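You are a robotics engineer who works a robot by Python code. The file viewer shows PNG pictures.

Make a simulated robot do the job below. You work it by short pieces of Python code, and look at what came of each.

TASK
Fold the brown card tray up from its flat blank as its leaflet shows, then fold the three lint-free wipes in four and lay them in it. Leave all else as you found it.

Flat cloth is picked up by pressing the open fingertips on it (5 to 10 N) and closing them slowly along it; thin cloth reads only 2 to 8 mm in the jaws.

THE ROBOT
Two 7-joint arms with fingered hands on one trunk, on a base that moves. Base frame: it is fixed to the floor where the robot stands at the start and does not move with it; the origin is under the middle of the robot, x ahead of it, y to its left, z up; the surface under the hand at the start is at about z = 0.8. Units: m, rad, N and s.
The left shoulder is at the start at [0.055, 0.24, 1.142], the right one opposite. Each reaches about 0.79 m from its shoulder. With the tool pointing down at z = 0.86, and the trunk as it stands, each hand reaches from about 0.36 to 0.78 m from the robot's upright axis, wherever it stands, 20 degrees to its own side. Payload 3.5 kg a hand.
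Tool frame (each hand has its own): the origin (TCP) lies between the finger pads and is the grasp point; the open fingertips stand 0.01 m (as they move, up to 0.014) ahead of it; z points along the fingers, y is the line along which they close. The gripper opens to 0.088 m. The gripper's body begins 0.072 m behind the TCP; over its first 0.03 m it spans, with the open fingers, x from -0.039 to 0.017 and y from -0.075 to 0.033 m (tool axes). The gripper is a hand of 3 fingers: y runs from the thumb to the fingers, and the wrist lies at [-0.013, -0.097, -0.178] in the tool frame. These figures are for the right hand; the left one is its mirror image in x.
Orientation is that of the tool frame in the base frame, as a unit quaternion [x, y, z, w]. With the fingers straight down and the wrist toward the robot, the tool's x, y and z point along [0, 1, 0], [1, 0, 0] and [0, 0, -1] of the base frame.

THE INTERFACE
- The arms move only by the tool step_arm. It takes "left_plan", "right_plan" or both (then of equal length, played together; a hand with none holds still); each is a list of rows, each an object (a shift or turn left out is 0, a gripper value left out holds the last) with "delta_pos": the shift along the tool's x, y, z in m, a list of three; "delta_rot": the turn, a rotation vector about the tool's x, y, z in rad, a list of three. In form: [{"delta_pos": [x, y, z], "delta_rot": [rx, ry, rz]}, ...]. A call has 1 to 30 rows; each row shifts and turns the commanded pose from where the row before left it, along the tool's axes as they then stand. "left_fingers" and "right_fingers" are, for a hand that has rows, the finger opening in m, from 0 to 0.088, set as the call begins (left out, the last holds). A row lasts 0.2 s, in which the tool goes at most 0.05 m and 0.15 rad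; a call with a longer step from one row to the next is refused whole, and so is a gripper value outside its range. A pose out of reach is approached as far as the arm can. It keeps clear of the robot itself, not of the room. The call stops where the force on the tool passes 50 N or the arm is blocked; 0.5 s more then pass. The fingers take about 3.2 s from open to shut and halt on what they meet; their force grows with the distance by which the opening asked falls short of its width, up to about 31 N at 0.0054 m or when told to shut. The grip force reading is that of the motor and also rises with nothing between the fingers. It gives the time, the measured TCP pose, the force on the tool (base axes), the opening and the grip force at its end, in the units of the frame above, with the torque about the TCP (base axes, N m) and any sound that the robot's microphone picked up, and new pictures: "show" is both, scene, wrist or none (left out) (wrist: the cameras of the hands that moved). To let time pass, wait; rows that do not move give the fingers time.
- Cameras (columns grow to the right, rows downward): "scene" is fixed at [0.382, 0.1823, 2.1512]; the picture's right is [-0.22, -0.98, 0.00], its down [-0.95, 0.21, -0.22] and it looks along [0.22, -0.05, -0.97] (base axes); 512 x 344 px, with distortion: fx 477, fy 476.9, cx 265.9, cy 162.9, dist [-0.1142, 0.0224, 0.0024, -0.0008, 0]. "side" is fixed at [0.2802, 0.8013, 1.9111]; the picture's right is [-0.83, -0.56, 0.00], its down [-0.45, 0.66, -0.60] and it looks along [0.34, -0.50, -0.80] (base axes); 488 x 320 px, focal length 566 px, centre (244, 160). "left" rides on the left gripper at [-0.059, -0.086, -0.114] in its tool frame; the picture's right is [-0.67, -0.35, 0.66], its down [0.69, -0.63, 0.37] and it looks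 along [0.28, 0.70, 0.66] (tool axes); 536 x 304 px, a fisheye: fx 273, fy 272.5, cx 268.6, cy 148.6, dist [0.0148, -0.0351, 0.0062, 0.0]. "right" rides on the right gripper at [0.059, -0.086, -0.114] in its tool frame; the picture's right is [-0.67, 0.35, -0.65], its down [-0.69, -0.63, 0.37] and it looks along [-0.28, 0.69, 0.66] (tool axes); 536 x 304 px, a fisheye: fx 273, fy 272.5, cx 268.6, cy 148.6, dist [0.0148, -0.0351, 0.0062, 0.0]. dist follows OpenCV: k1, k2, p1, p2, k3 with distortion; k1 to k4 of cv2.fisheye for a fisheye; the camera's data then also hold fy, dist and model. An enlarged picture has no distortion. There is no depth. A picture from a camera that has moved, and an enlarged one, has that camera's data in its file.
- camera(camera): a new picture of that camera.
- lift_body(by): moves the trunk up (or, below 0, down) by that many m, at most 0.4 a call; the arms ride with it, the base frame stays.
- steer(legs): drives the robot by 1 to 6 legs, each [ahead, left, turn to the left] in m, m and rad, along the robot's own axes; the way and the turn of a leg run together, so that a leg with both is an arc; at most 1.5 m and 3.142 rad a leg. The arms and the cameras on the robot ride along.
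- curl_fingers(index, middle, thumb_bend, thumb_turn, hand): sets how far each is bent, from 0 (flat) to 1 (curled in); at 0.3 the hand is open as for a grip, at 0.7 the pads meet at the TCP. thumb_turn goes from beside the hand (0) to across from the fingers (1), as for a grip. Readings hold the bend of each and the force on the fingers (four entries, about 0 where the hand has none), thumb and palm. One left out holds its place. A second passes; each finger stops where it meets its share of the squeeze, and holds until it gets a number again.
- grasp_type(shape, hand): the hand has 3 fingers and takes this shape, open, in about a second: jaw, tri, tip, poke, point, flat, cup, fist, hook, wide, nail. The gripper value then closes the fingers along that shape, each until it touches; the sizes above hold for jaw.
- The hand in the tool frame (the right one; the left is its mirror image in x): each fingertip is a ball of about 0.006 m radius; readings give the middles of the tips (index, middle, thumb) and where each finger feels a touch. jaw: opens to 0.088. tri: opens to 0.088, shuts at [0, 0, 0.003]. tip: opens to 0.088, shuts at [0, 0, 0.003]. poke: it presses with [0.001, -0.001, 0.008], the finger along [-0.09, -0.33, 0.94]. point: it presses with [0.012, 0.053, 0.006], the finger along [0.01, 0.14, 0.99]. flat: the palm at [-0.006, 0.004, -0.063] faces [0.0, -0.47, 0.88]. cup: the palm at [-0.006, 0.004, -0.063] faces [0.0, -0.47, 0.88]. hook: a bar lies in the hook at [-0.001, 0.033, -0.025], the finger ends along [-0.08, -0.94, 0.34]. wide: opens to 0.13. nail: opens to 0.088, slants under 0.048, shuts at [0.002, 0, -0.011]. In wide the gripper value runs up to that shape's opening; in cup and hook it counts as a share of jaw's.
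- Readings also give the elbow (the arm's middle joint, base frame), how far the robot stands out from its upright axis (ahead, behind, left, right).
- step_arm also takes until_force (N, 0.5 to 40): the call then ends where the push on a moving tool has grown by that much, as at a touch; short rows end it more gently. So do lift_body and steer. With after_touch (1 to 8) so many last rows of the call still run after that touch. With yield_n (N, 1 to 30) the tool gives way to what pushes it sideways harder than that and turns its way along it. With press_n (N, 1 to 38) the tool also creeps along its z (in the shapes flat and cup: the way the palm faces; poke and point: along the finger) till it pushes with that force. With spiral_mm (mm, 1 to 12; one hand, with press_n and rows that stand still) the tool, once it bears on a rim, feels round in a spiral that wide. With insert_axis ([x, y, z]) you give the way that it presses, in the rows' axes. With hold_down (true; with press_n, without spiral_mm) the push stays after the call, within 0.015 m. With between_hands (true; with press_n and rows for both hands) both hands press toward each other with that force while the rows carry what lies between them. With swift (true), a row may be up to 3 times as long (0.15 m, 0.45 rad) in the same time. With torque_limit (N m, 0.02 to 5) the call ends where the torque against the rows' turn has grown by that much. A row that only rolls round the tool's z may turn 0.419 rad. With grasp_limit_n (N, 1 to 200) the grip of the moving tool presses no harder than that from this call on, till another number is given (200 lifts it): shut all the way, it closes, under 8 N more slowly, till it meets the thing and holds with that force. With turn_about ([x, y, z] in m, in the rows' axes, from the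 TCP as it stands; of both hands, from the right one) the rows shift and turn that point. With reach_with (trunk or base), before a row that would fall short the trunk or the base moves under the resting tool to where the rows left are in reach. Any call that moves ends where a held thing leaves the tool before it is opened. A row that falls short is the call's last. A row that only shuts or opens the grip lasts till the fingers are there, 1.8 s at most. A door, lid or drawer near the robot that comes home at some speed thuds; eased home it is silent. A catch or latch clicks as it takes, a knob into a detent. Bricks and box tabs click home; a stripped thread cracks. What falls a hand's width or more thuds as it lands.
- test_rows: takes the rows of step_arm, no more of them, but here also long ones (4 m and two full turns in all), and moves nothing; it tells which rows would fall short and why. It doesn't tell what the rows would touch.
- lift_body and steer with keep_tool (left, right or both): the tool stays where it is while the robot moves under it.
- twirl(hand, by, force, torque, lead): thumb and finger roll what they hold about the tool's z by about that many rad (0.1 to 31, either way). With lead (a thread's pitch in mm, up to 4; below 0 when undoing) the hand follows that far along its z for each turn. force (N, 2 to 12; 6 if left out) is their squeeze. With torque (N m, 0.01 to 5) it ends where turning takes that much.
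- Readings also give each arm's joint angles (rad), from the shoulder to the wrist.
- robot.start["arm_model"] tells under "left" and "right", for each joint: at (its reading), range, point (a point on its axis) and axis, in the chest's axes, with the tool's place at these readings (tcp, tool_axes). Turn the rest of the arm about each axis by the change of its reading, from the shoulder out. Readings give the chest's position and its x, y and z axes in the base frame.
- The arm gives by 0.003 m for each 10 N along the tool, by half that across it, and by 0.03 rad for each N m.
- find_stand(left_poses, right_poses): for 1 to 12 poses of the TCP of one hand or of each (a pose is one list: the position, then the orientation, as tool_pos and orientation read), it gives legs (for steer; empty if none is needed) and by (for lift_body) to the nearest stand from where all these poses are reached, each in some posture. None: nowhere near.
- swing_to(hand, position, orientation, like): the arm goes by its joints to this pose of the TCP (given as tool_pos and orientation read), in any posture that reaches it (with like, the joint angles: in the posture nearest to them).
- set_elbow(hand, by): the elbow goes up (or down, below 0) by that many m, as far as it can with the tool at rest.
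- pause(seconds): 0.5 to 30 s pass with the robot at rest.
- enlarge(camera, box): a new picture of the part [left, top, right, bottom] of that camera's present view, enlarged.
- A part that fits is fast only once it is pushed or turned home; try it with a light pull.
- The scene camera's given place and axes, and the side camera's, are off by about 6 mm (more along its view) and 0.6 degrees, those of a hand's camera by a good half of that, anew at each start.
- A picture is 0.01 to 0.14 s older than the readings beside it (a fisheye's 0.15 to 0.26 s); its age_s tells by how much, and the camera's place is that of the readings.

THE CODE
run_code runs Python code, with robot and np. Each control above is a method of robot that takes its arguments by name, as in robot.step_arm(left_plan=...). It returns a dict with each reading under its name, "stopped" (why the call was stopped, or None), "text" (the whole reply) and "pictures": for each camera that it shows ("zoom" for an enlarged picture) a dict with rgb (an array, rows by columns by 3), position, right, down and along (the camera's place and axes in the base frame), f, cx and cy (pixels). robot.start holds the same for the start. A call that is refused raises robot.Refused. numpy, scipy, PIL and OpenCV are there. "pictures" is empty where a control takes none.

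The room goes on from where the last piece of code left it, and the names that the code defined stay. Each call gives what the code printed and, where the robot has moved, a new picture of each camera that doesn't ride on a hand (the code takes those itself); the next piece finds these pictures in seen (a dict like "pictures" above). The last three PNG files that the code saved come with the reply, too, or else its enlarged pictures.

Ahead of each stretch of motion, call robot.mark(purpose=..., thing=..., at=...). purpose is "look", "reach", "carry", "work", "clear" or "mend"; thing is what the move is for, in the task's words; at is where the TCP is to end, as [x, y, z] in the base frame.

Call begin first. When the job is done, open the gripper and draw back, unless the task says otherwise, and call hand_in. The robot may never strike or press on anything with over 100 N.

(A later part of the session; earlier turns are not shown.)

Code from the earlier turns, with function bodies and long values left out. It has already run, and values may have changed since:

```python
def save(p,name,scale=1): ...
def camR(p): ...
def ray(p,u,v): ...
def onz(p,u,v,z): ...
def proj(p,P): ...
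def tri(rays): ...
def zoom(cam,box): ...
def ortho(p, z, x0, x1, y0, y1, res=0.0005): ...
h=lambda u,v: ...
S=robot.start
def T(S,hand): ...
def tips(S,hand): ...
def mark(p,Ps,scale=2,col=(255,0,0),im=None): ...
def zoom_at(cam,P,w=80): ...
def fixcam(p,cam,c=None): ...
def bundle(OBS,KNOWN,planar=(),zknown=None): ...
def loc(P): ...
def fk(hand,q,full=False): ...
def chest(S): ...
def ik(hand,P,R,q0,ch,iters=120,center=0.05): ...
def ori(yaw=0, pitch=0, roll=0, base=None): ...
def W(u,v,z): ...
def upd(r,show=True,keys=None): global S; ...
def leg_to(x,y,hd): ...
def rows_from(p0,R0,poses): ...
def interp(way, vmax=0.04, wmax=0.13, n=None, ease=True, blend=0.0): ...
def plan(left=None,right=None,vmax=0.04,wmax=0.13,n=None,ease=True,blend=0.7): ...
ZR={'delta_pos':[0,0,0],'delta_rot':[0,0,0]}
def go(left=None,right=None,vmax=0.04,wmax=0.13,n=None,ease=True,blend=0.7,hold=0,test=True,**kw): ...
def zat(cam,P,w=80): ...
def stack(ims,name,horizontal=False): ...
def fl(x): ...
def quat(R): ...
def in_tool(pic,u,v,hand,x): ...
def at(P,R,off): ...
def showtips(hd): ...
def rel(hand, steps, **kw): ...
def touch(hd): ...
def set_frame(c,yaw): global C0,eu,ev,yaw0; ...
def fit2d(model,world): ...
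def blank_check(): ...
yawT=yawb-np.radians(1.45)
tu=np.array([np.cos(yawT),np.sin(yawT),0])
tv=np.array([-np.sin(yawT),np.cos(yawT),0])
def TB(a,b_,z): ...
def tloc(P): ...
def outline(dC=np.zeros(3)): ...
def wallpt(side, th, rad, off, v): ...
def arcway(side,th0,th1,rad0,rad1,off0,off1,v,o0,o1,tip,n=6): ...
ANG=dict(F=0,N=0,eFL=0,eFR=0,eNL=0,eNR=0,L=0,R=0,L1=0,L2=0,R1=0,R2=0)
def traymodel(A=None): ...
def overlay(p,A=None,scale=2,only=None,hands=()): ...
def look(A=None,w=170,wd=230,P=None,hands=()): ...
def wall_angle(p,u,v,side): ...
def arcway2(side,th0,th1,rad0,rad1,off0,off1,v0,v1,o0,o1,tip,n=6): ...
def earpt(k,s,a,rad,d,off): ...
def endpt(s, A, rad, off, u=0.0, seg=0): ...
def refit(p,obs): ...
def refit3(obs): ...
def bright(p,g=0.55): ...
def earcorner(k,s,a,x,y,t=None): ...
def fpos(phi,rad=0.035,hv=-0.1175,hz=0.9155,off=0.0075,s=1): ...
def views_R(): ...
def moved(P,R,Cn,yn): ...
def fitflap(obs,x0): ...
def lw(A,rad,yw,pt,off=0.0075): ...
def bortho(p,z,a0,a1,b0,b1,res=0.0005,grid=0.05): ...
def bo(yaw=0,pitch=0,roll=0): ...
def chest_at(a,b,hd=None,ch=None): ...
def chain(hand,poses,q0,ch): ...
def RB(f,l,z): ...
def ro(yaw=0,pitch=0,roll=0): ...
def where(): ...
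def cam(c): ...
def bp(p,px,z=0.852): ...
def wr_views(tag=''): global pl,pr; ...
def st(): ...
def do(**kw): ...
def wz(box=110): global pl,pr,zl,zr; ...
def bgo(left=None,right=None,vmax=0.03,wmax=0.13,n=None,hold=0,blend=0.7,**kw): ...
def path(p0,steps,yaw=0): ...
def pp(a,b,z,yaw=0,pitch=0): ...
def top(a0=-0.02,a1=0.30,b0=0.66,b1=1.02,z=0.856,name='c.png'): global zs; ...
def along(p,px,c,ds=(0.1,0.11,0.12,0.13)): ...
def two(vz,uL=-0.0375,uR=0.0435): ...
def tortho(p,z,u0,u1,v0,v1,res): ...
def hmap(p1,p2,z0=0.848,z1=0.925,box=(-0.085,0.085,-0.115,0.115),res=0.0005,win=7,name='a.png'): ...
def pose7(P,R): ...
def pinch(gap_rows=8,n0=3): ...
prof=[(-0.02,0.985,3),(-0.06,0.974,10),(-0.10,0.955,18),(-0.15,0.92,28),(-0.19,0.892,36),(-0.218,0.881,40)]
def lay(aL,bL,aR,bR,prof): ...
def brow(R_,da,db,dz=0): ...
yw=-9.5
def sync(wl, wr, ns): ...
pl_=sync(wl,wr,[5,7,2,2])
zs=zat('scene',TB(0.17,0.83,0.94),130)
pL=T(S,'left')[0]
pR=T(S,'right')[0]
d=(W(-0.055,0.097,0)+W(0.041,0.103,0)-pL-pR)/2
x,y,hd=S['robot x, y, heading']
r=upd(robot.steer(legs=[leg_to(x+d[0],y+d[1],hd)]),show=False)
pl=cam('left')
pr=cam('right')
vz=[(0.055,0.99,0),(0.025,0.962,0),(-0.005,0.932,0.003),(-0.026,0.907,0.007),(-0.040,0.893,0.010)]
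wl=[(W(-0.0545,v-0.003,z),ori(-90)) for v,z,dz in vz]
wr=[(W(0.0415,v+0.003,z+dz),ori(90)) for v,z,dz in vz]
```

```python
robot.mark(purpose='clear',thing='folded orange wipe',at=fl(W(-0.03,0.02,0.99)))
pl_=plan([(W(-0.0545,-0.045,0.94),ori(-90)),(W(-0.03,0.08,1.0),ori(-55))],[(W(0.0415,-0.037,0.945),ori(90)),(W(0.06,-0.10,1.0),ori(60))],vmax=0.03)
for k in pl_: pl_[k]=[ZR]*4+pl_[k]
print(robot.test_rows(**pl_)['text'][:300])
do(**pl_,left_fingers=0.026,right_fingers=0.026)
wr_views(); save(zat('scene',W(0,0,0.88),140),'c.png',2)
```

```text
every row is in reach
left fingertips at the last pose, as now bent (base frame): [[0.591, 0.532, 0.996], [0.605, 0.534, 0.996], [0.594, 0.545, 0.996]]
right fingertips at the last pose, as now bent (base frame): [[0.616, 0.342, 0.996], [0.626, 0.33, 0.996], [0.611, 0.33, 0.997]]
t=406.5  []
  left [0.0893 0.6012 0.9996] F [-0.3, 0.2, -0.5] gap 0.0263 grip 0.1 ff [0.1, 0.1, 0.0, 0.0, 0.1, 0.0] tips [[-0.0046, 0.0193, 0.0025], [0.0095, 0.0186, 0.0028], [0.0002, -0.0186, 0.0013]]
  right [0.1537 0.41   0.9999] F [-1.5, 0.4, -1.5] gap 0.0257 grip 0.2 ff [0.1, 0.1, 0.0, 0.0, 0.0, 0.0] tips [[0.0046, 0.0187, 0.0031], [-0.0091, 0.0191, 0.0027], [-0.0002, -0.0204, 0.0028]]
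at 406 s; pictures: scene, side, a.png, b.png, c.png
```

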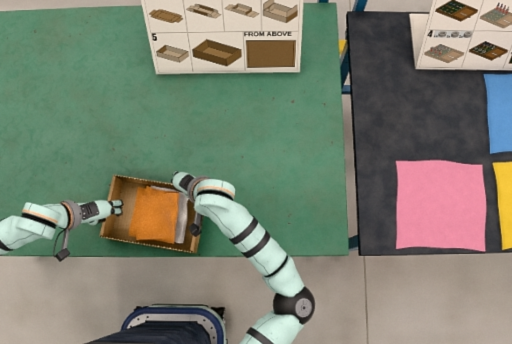

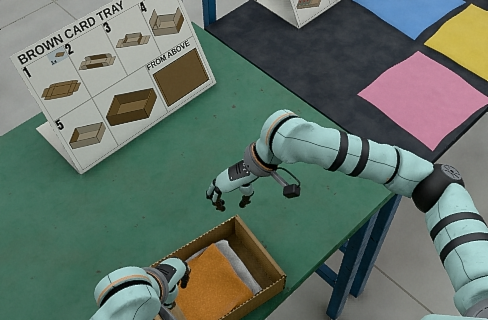

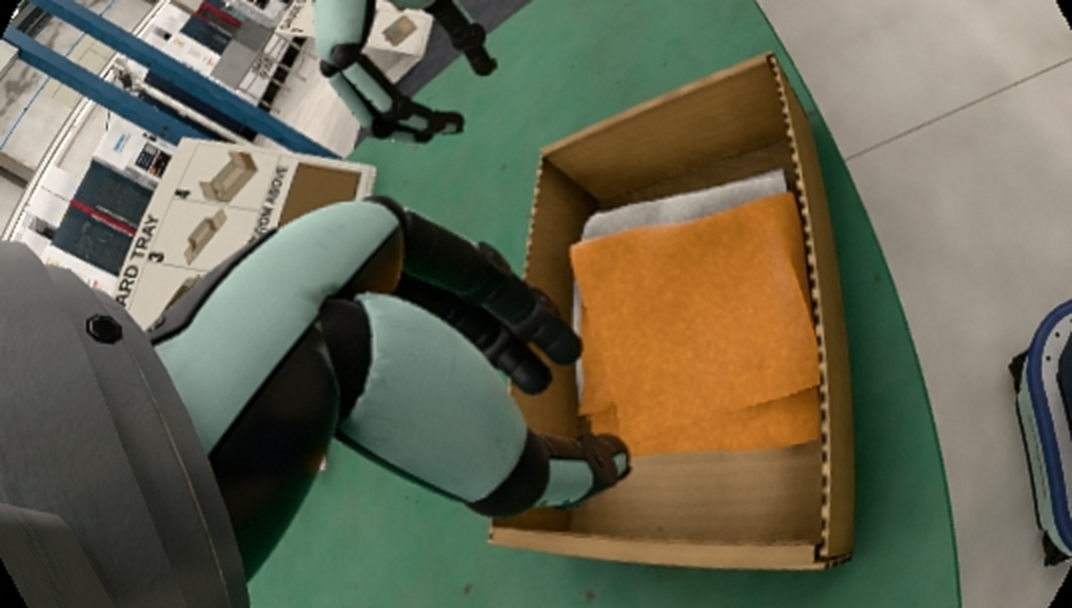

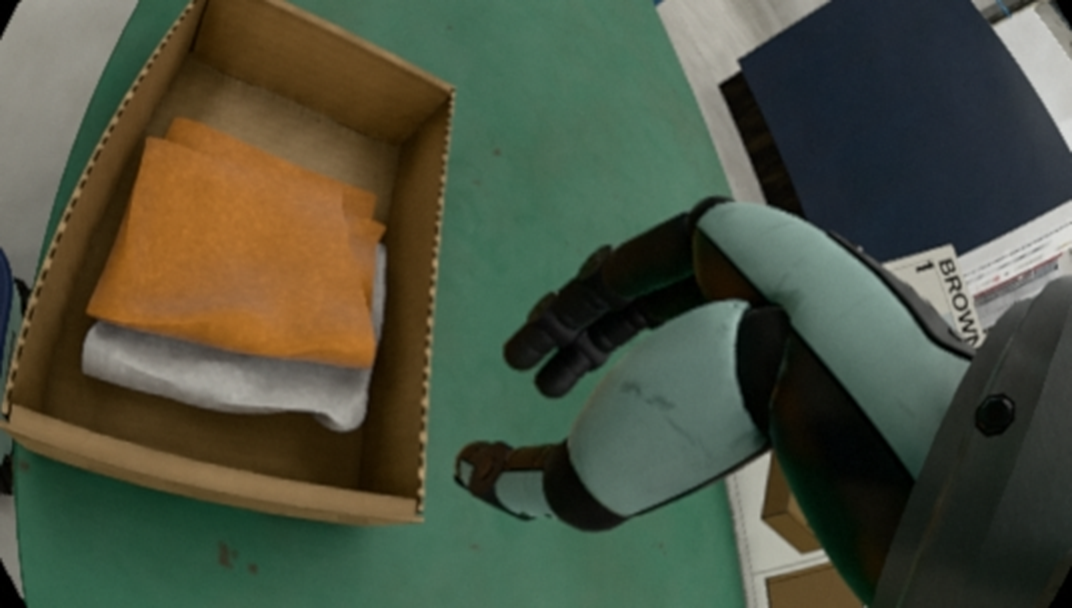

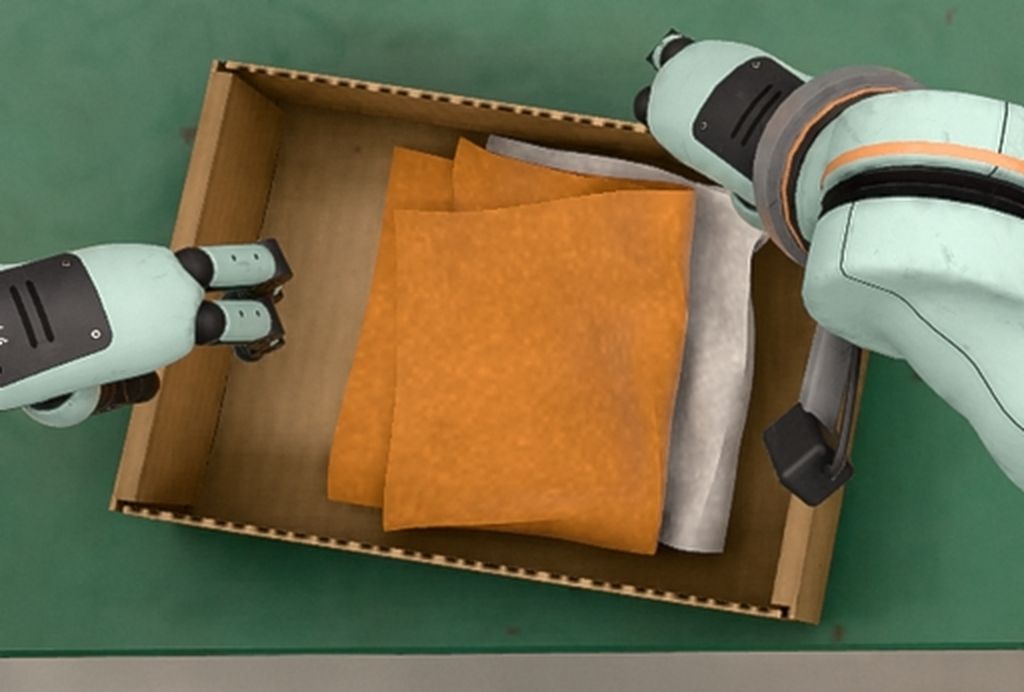

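```python
zs=zat('scene',W(0,0,0.88),140)
for nm,a,b_ in (('top',(342,194),(395,211)),('second',(385,230),(461,139)),('lower',(376,198),(395,148)),('top near',(147,138),(384,530)),('lower near',(177,118),(329,498)),('nose near',(87,313),(655,554)),('nose far',(373,365),(696,192))):
    print(nm,loc(tri([ray(pr,*h(*a)),ray(zs,*h(*b_))])[0]).round(4))
robot.mark(purpose='reach',thing='teal wipe',at=fl(TB(0.165,1.23,0.862)))
bgo(left=[(RB(0.49,0.105,0.99),ro(0))],right=[(RB(0.49,-0.105,0.99),ro(0))],vmax=0.04,left_fingers=0.033,right_fingers=0.033)
stp=TB(-0.36,1.12,0)
r=upd(robot.steer(legs=[leg_to(stp[0],stp[1],yawT)]),show=False); print(r['stopped']); where()
pl=cam('left'); pr=cam('right')
bortho(pl,0.852,-0.05,0.40,0.92,1.38,res=0.0006).save('a.png'); bortho(pr,0.852,-0.05,0.40,0.92,1.38,res=0.0006).save('b.png')
save(zat('scene',W(0,0,0.88),140),'c.png',2)
```

```text
top [0.0489 0.0679 0.8457]
second [0.0776 0.0447 0.8581]
lower [0.0718 0.072  0.8495]
top near [-0.0741  0.0437  0.8598]
lower near [-0.0645  0.0689  0.853 ]
nose near [-0.0686 -0.0608  0.8692]
nose far [ 0.0643 -0.0564  0.8954]
t=408.9  []
  left [0.0804 0.6959 0.9895] F [0.0, 0.3, -0.2] gap 0.0323 grip 0.1 ff [0.1, 0.0, 0.0, 0.0, 0.0, 0.0] tips [[-0.0052, 0.0214, 0.0028], [0.0083, 0.023, 0.0019], [0.0001, -0.0232, 0.0023]]
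  right [0.0807 0.4862 0.9901] F [-1.4, -0.6, -1.3] gap 0.0318 grip 0.0 ff [0.0, 0.0, 0.0, 0.1, 0.0, 0.0] tips [[0.0058, 0.0229, 0.0031], [-0.0086, 0.0223, 0.0021], [-0.0004, -0.023, 0.0024]]
None
robot [-0.364  1.133  0.   ] 0.8 L [0.1272 1.2449 0.9899] R [0.131  1.0351 0.99  ]
at 412 s; pictures: scene, side, a.png, b.png, c.png
```

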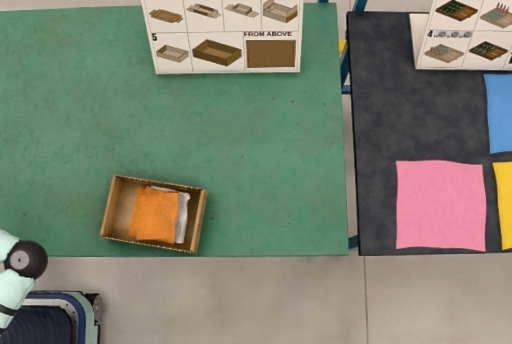

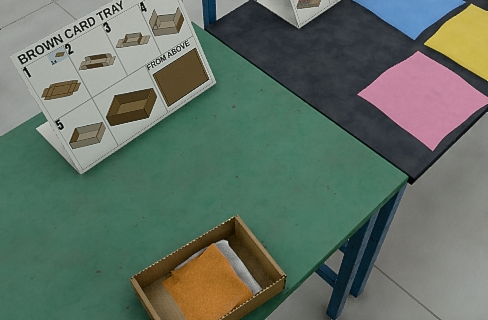

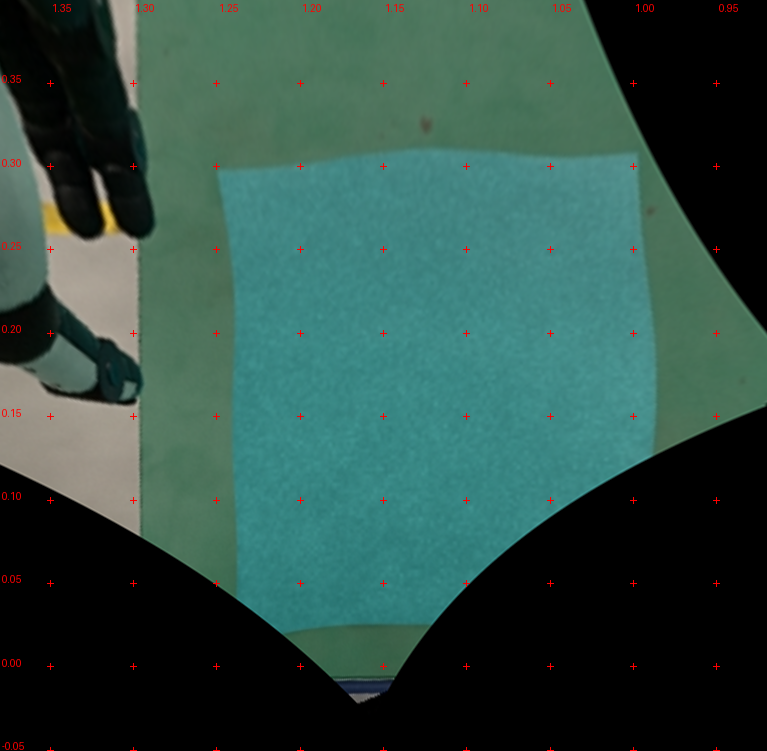

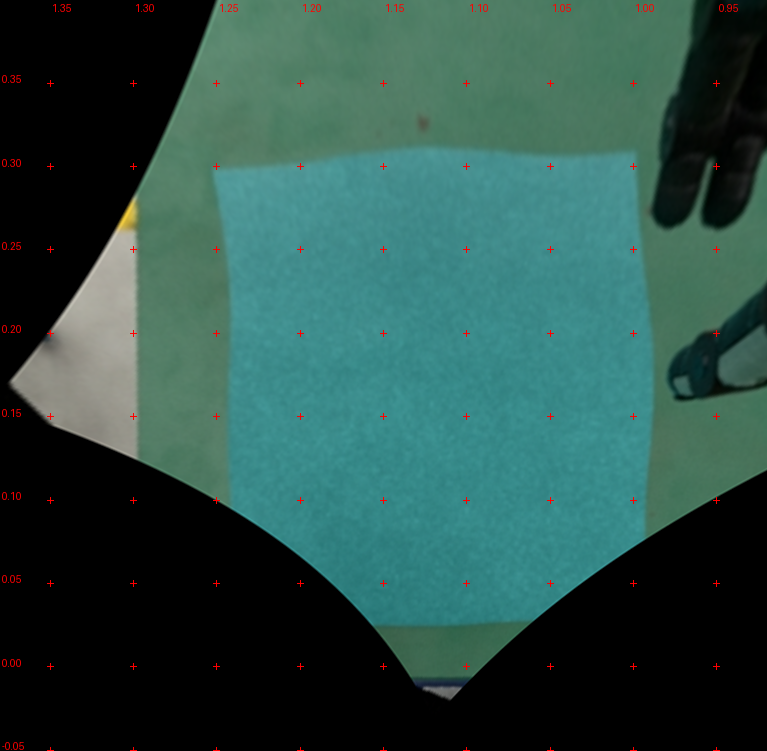

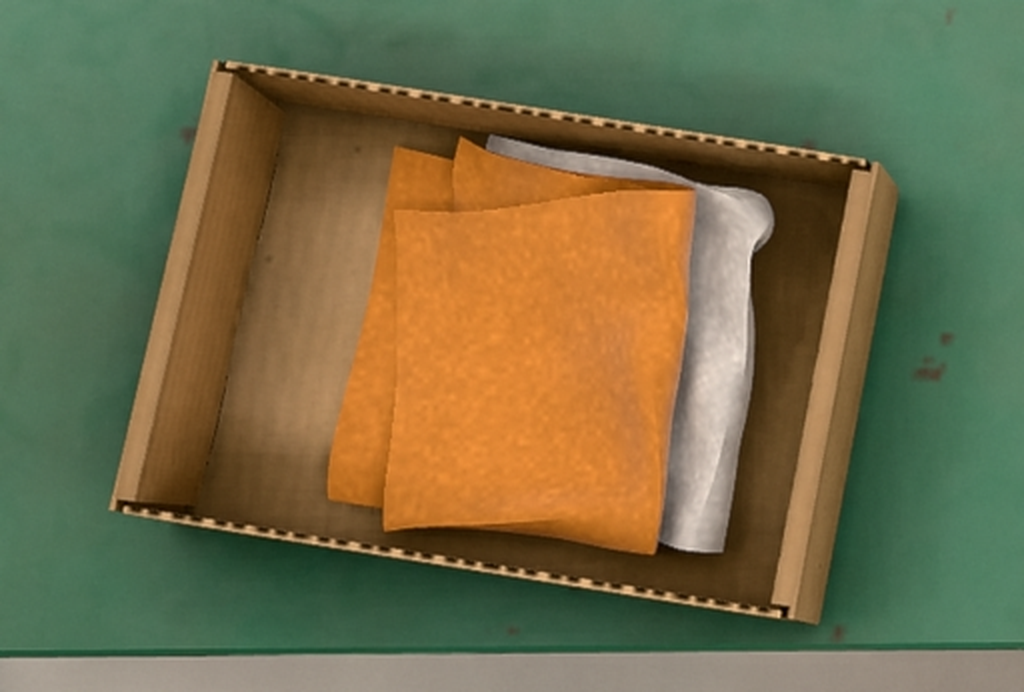

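```python
yw=1.8
bgo(left=[pp(0.166,1.220,0.89,yw),pp(0.166,1.220,0.8645,yw)],right=[pp(0.174,1.008,0.89,yw),pp(0.174,1.008,0.8645,yw)],vmax=0.03)
robot.mark(purpose='work',thing='first fold of the teal wipe',at=fl(TB(0.32,1.22,1.02)))
pinch(7)
pl=cam('left'); pr=cam('right'); save(pl,'a.png',2); save(pr,'b.png',2)
```

```text
t=413.7  []
  left [0.166  1.2205 0.8643] F [0.5, 0.1, 0.3] gap 0.0324 grip 0.0 ff [0.1, 0.0, 0.1, 0.0, 0.1, 0.0] tips [[-0.0052, 0.0214, 0.0028], [0.0083, 0.023, 0.0019], [0.0001, -0.0232, 0.0023]]
  right [0.1735 1.0084 0.8647] F [-1.0, -0.1, 0.1] gap 0.0319 grip 0.0 ff [0.0, 0.0, 0.1, 0.1, 0.0, 0.0] tips [[0.0058, 0.0229, 0.0031], [-0.0086, 0.0223, 0.0021], [-0.0004, -0.023, 0.0024]]
t=414.8  []
  left [0.1653 1.2203 0.8604] F [1.2, -0.7, 4.9] gap 0.0329 grip 0.0 ff [0.0, 0.1, 0.1, 0.1, 0.1, 0.0] tips [[-0.0052, 0.0214, 0.0028], [0.0094, 0.0216, 0.0029], [0.0001, -0.0232, 0.0023]]
  right [0.1735 1.0092 0.8603] F [-0.3, -0.5, 5.9] gap 0.0324 grip 0.1 ff [0.0, 0.1, 0.1, 0.1, 0.0, 0.0] tips [[0.0058, 0.0229, 0.0031], [-0.0086, 0.0223, 0.0021], [-0.0004, -0.023, 0.0024]]
t=418.3  []
  left [0.166  1.2205 0.862 ] F [0.6, -1.2, 5.9] gap 0.0 grip 15.0 ff [0.1, 0.0, 0.0, 0.0, 0.1, 0.0] tips [[-0.0047, 0.0027, 0.0038], [0.0096, 0.0011, 0.0037], [-0.0014, -0.0077, 0.0037]]
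  right [0.1732 1.0093 0.861 ] F [0.0, 2.0, 4.8] gap 0.0 grip 14.5 ff [0.0, 0.0, 0.0, 0.0, 0.0, 0.0] tips [[0.0052, 0.0024, 0.0034], [-0.0068, 0.0008, 0.004], [0.0002, -0.007, 0.0026]]
at 418 s; pictures: scene, side, a.png, b.png
```

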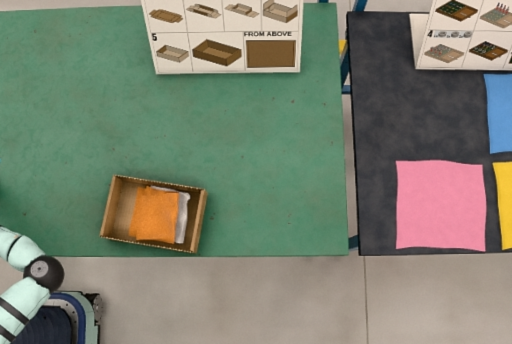

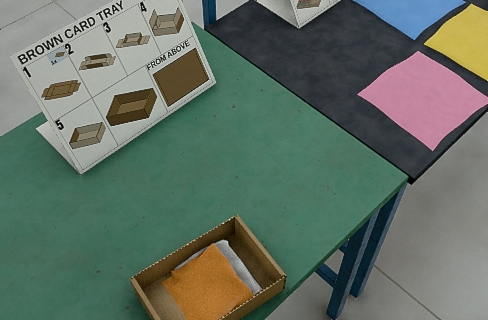

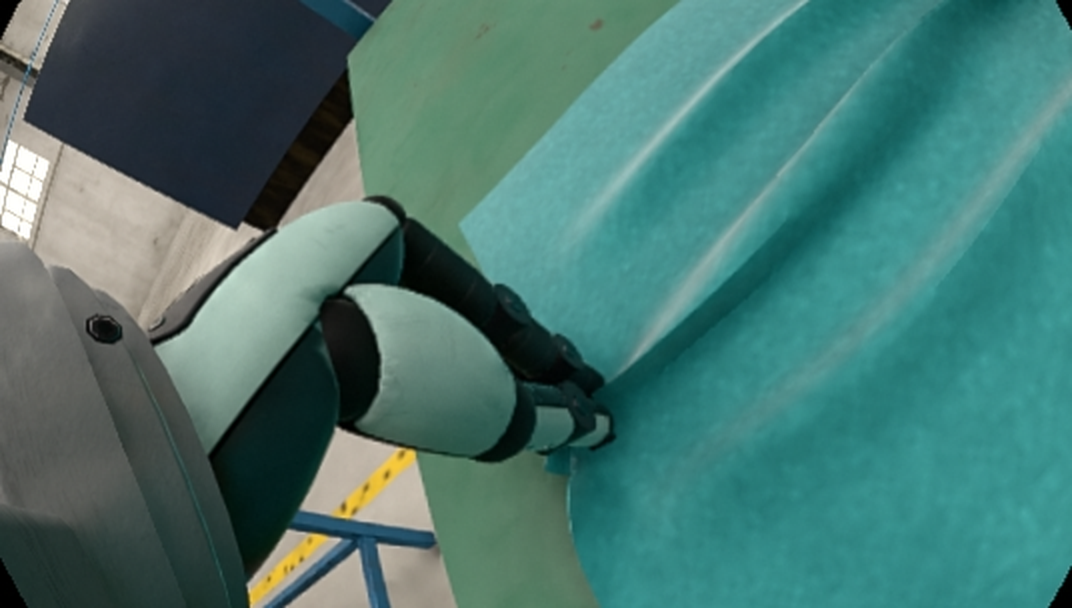

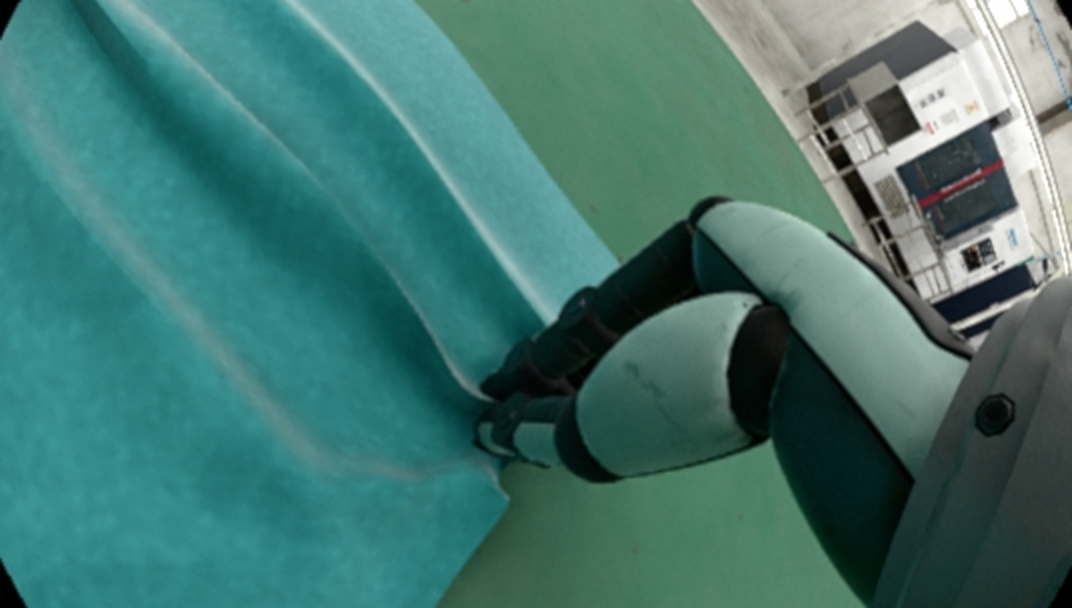

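```python
bgo(left=[pp(0.166,1.2205,1.005,yw),(RB(0.68,0.106,1.02),ro(0))],right=[pp(0.173,1.009,1.005,yw),(RB(0.68,-0.1065,1.02),ro(0))],vmax=0.03)
stp=TB(-0.36,0.84,0)
r=upd(robot.steer(legs=[leg_to(stp[0],stp[1],yawT)]),show=False); print(r['stopped']); where()
pl=cam('left'); pr=cam('right'); save(pr,'a.png',2); save(pl,'c.png',2); zs=zat('scene',TB(0.3,0.83,0.94),150); save(zs,'b.png',2)
```

```text
t=421.6  []
  left [0.3142 1.2491 1.0166] F [-0.4, -1.8, -0.1] gap 0.0 grip 15.0 ff [0.0, 0.1, 0.0, 0.0, 0.0, 0.0] tips [[-0.0047, 0.0027, 0.0038], [0.0097, 0.0004, 0.003], [-0.0014, -0.0077, 0.0037]]
  right [0.3178 1.0364 1.0173] F [1.0, -0.8, -1.8] gap 0.0 grip 15.1 ff [0.0, 0.0, 0.0, 0.0, 0.0, 0.0] tips [[0.0052, 0.0024, 0.0034], [-0.0068, 0.0008, 0.004], [0.0002, -0.007, 0.0026]]
None
robot [-0.359  0.845  0.   ] 0.3 L [0.3202 0.9474 1.0163] R [0.3213 0.7342 1.0171]
at 424 s; pictures: scene, side, a.png, c.png, b.png
```

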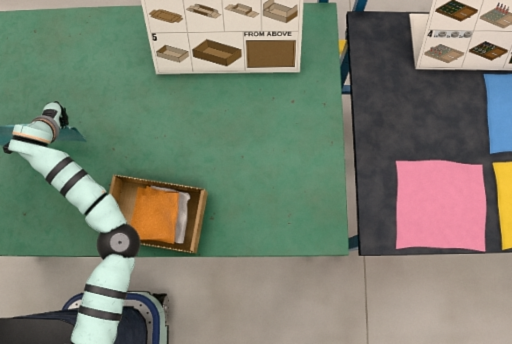

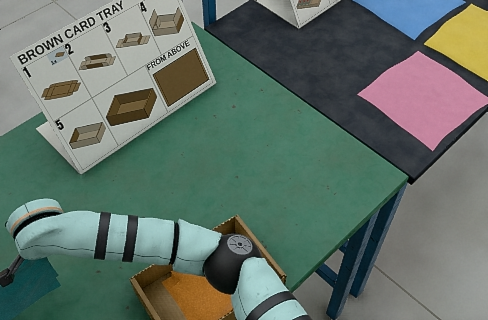

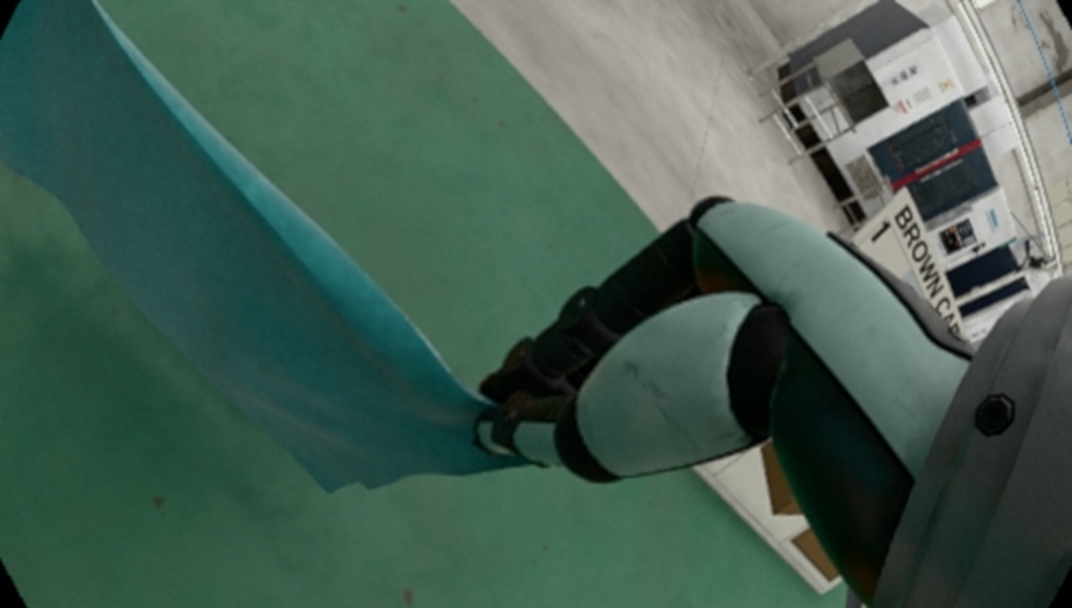

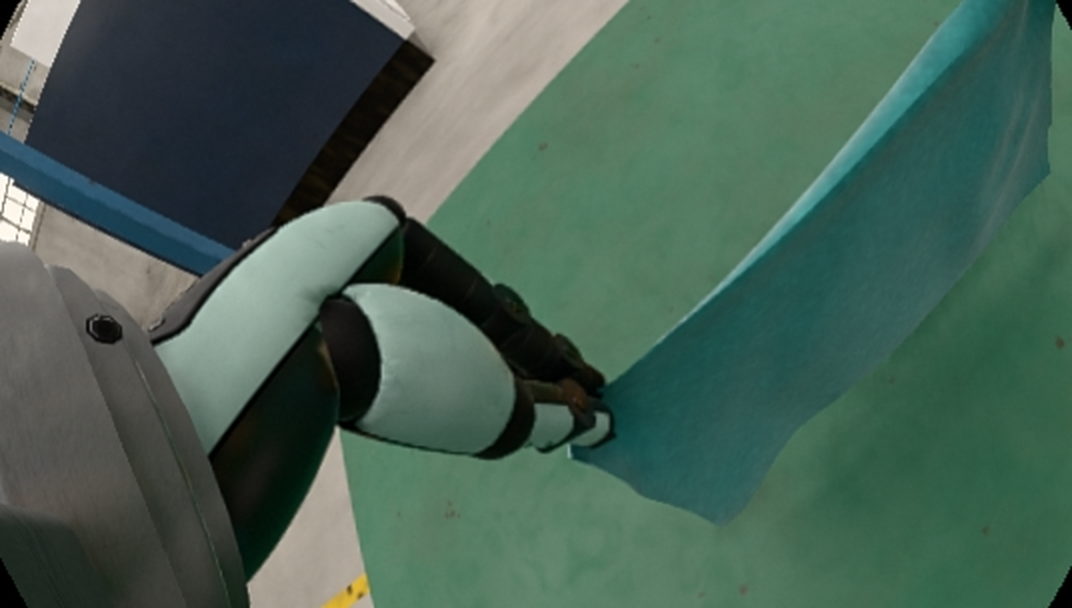

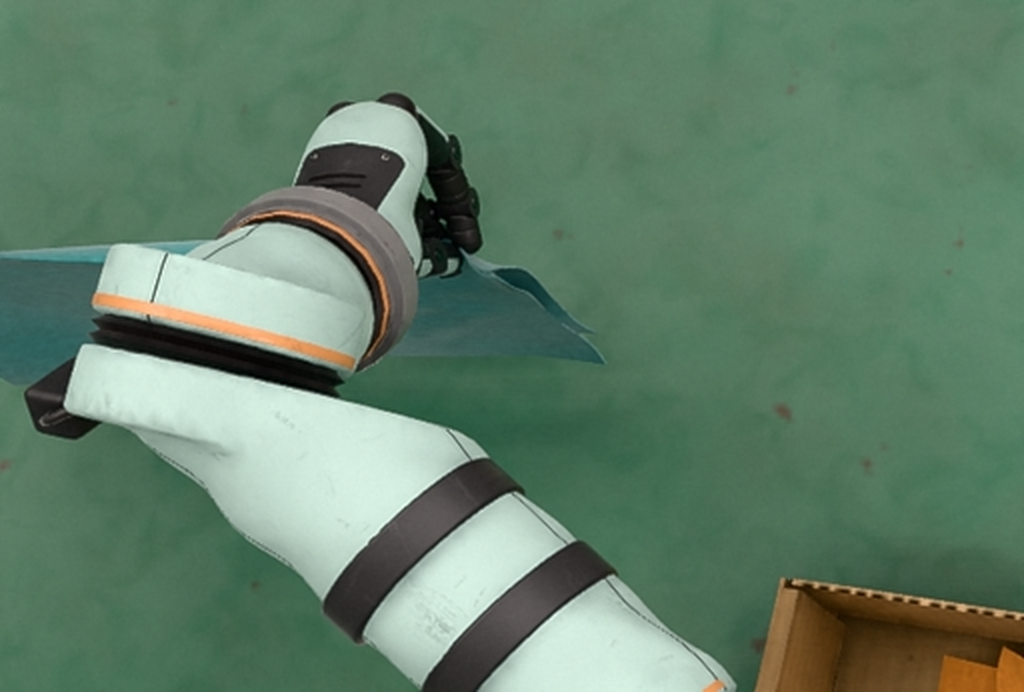

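```python
wl,wr=lay(0.3202,0.9374,0.3213,0.7242,prof)
robot.mark(purpose='work',thing='first fold of the teal wipe',at=fl(wl[-1][0]))
bgo(left=wl,right=wr,vmax=0.02,wmax=0.08,blend=0.5)
wr_views(); top(0.02,0.32,0.66,1.02,z=0.853)
```

```text
t=427.6  []
  left [0.1013 0.9384 0.8811] F [0.2, -2.7, -0.7] gap 0.0 grip 15.1 ff [0.1, 0.0, 0.0, 0.0, 0.0, 0.0] tips [[-0.0047, 0.0027, 0.0038], [0.0109, -0.0015, 0.0036], [-0.0014, -0.0077, 0.0037]]
  right [0.1026 0.7256 0.8812] F [0.4, 1.4, -0.8] gap 0.0 grip 14.9 ff [0.0, 0.1, 0.0, 0.0, 0.0, 0.0] tips [[0.0049, 0.0012, 0.0028], [-0.0083, -0.0001, 0.0028], [0.0001, -0.0081, 0.0039]]
at 428 s; pictures: scene, side, a.png, b.png, c.png
```

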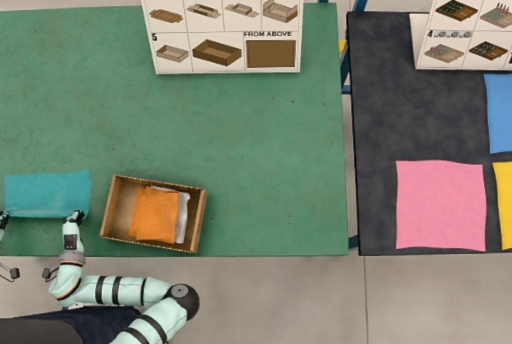

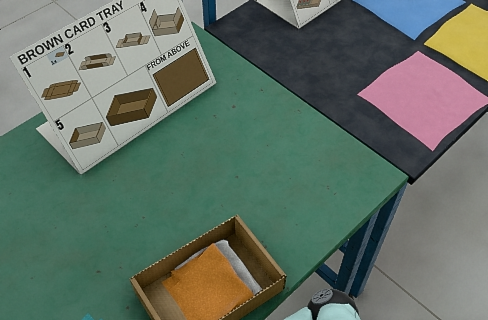

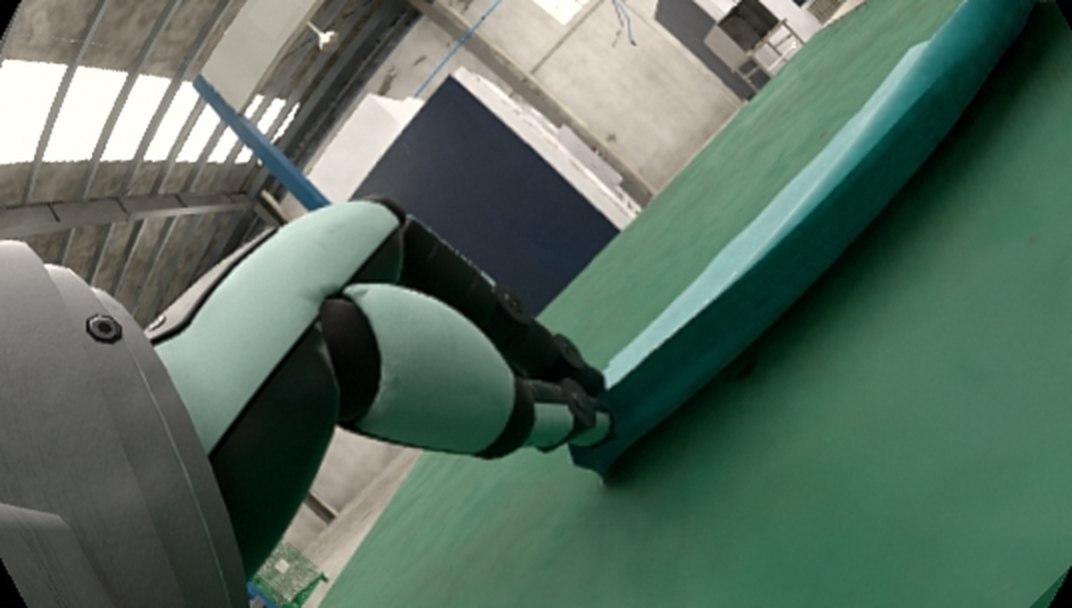

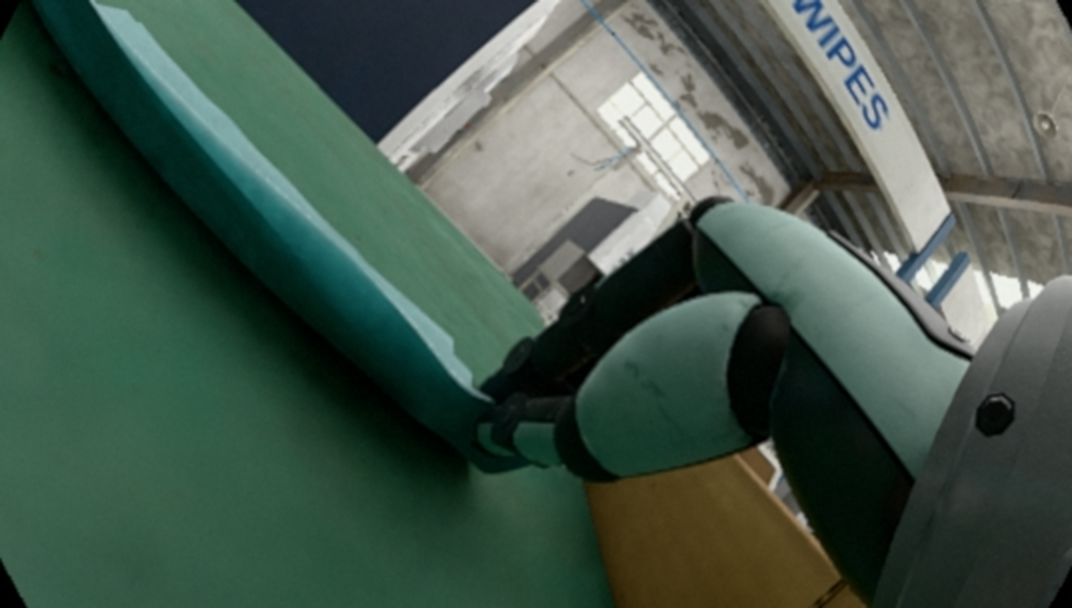

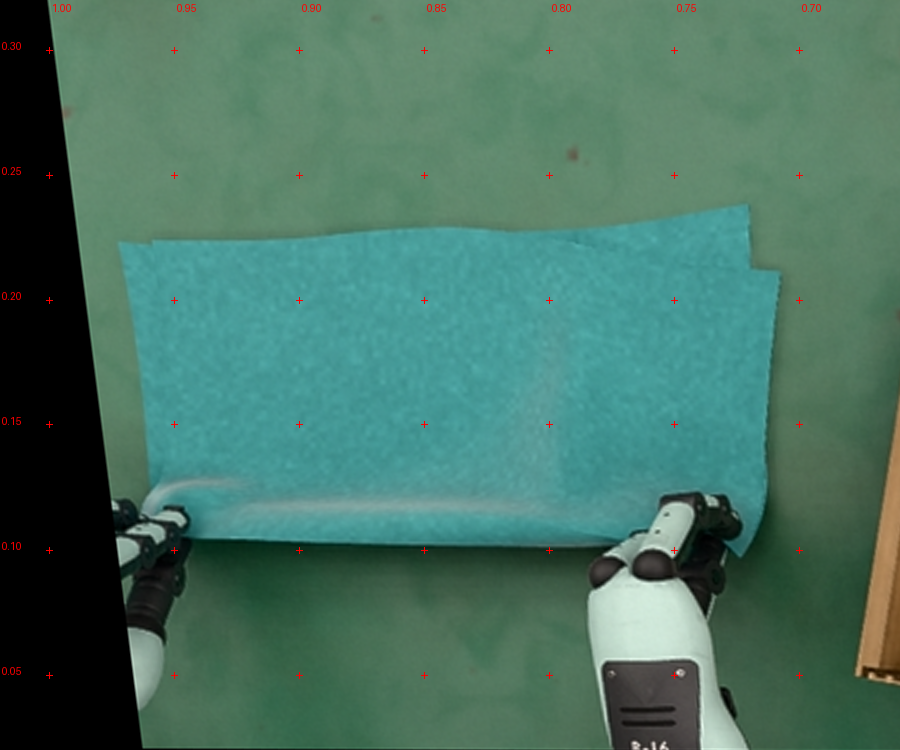

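```python
robot.mark(purpose='reach',thing='midline of the half-folded teal wipe',at=fl(TB(0.11,0.85,0.862)))
pl_=plan([pp(0.078,0.938,0.886,0,38),pp(0.085,0.925,0.925,-25,15)],[pp(0.080,0.725,0.886,0,38),pp(0.11,0.735,0.925,25,15)],vmax=0.02,blend=0.4)
for k in pl_: pl_[k]=[ZR]*3+pl_[k]
print(robot.test_rows(**pl_)['text'][:200])
do(**pl_,left_fingers=0.033,right_fingers=0.033)
pl=cam('left'); pr=cam('right')
bortho(pl,0.854,0.02,0.30,0.66,1.02,res=0.0004).save('a.png'); bortho(pr,0.854,0.02,0.30,0.66,1.02,res=0.0004).save('b.png'); top(0.02,0.30,0.66,1.02,z=0.854)
```

```text
every row is in reach
left fingertips at the last pose, as now bent (base frame): [[0.66, 0.846, 0.922], [0.665, 0.86, 0.922], [0.654, 0.855, 0.919]]
right fingertips at the last pose, as now bent (ba
t=431.9  []
  left [0.0853 0.9246 0.9252] F [0.5, -1.0, -0.6] gap 0.034 grip 0.0 ff [0.1, 0.0, 0.1, 0.0, 0.0, 0.1] tips [[-0.0052, 0.0228, 0.003], [0.0099, 0.0226, 0.0023], [0.0, -0.0227, 0.0013]]
  right [0.1098 0.735  0.9251] F [0.6, -0.5, -0.7] gap 0.0334 grip 0.0 ff [0.1, 0.0, 0.0, 0.0, 0.1, 0.1] tips [[0.0051, 0.0228, 0.0025], [-0.0088, 0.0228, 0.0036], [0.0002, -0.0229, 0.0023]]
at 432 s; pictures: scene, side, a.png, b.png, c.png
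```

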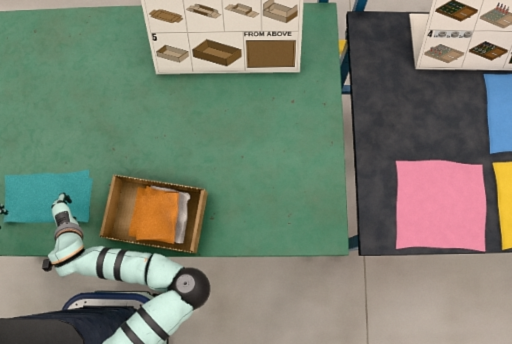

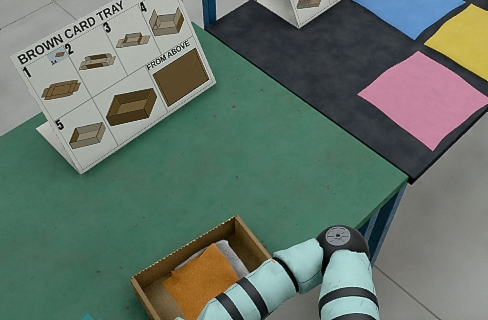

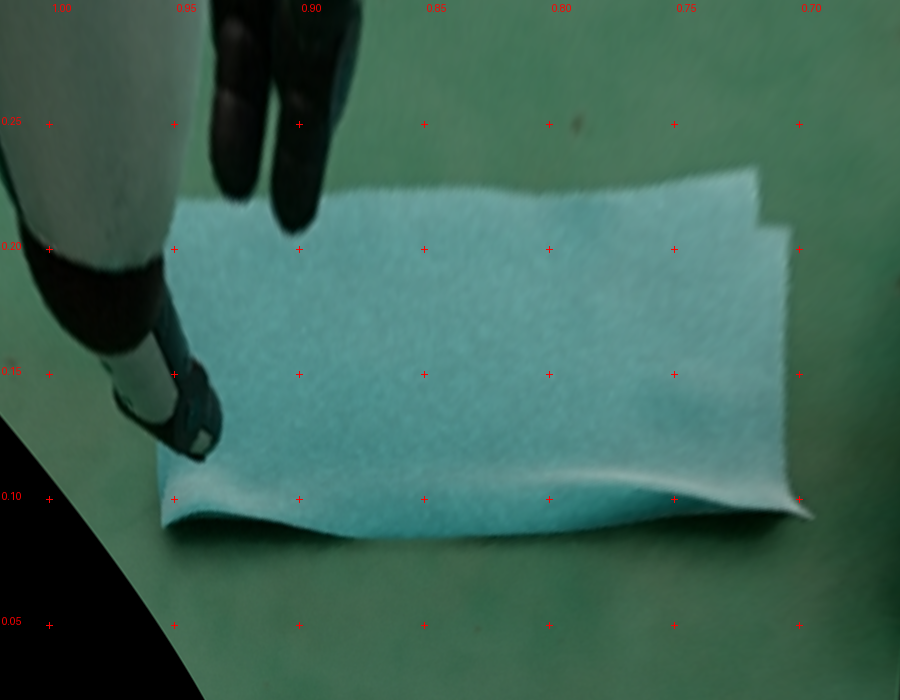

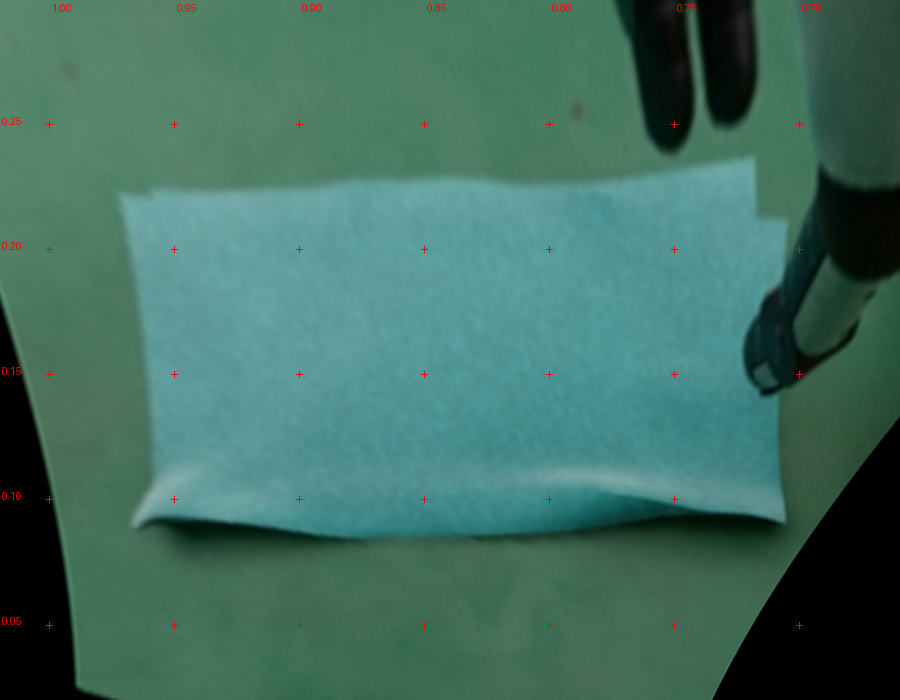

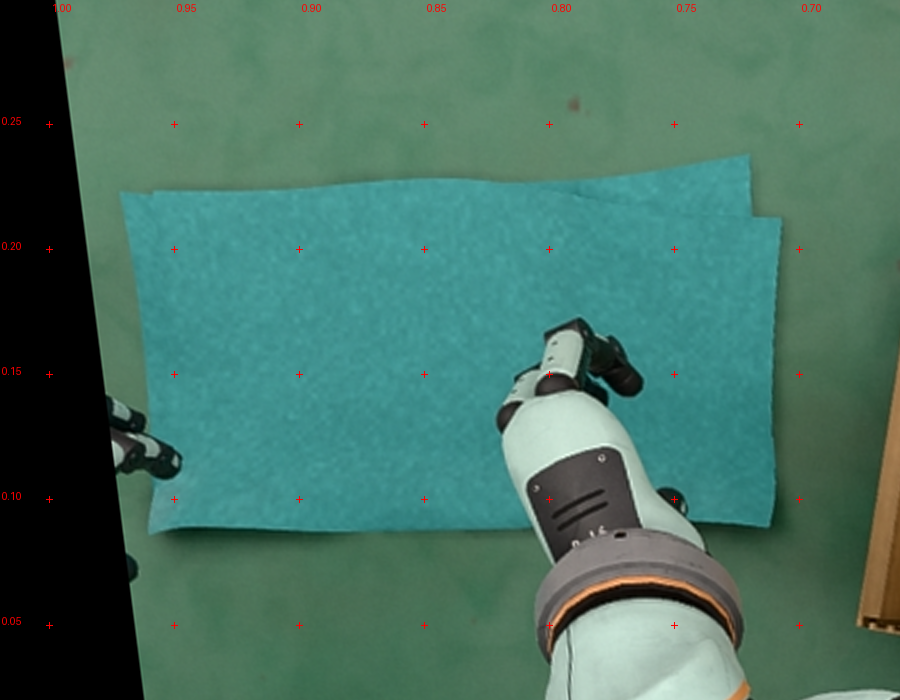

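```python
import inspect
st(); 
print(where())
top(0.0,0.35,0.35,1.05,0.855,'t.png')
wr_views()
```

```text
  left [0.0853 0.9246 0.9252] F [0.5, -1.0, -0.6] gap 0.034 grip 0.0 ff [0.1, 0.0, 0.1, 0.0, 0.0, 0.1] tips [[-0.0052, 0.0228, 0.003], [0.0099, 0.0226, 0.0023], [0.0, -0.0227, 0.0013]]
  right [0.1098 0.735  0.9251] F [0.6, -0.5, -0.7] gap 0.0334 grip 0.0 ff [0.1, 0.0, 0.0, 0.0, 0.1, 0.1] tips [[0.0051, 0.0228, 0.0025], [-0.0088, 0.0228, 0.0036], [0.0002, -0.0229, 0.0023]]
robot [-0.358  0.845  0.   ] 0.3 L [0.0853 0.9246 0.9252] R [0.1098 0.735  0.9251]
None
at 432 s; pictures: t.png, a.png, b.png
```

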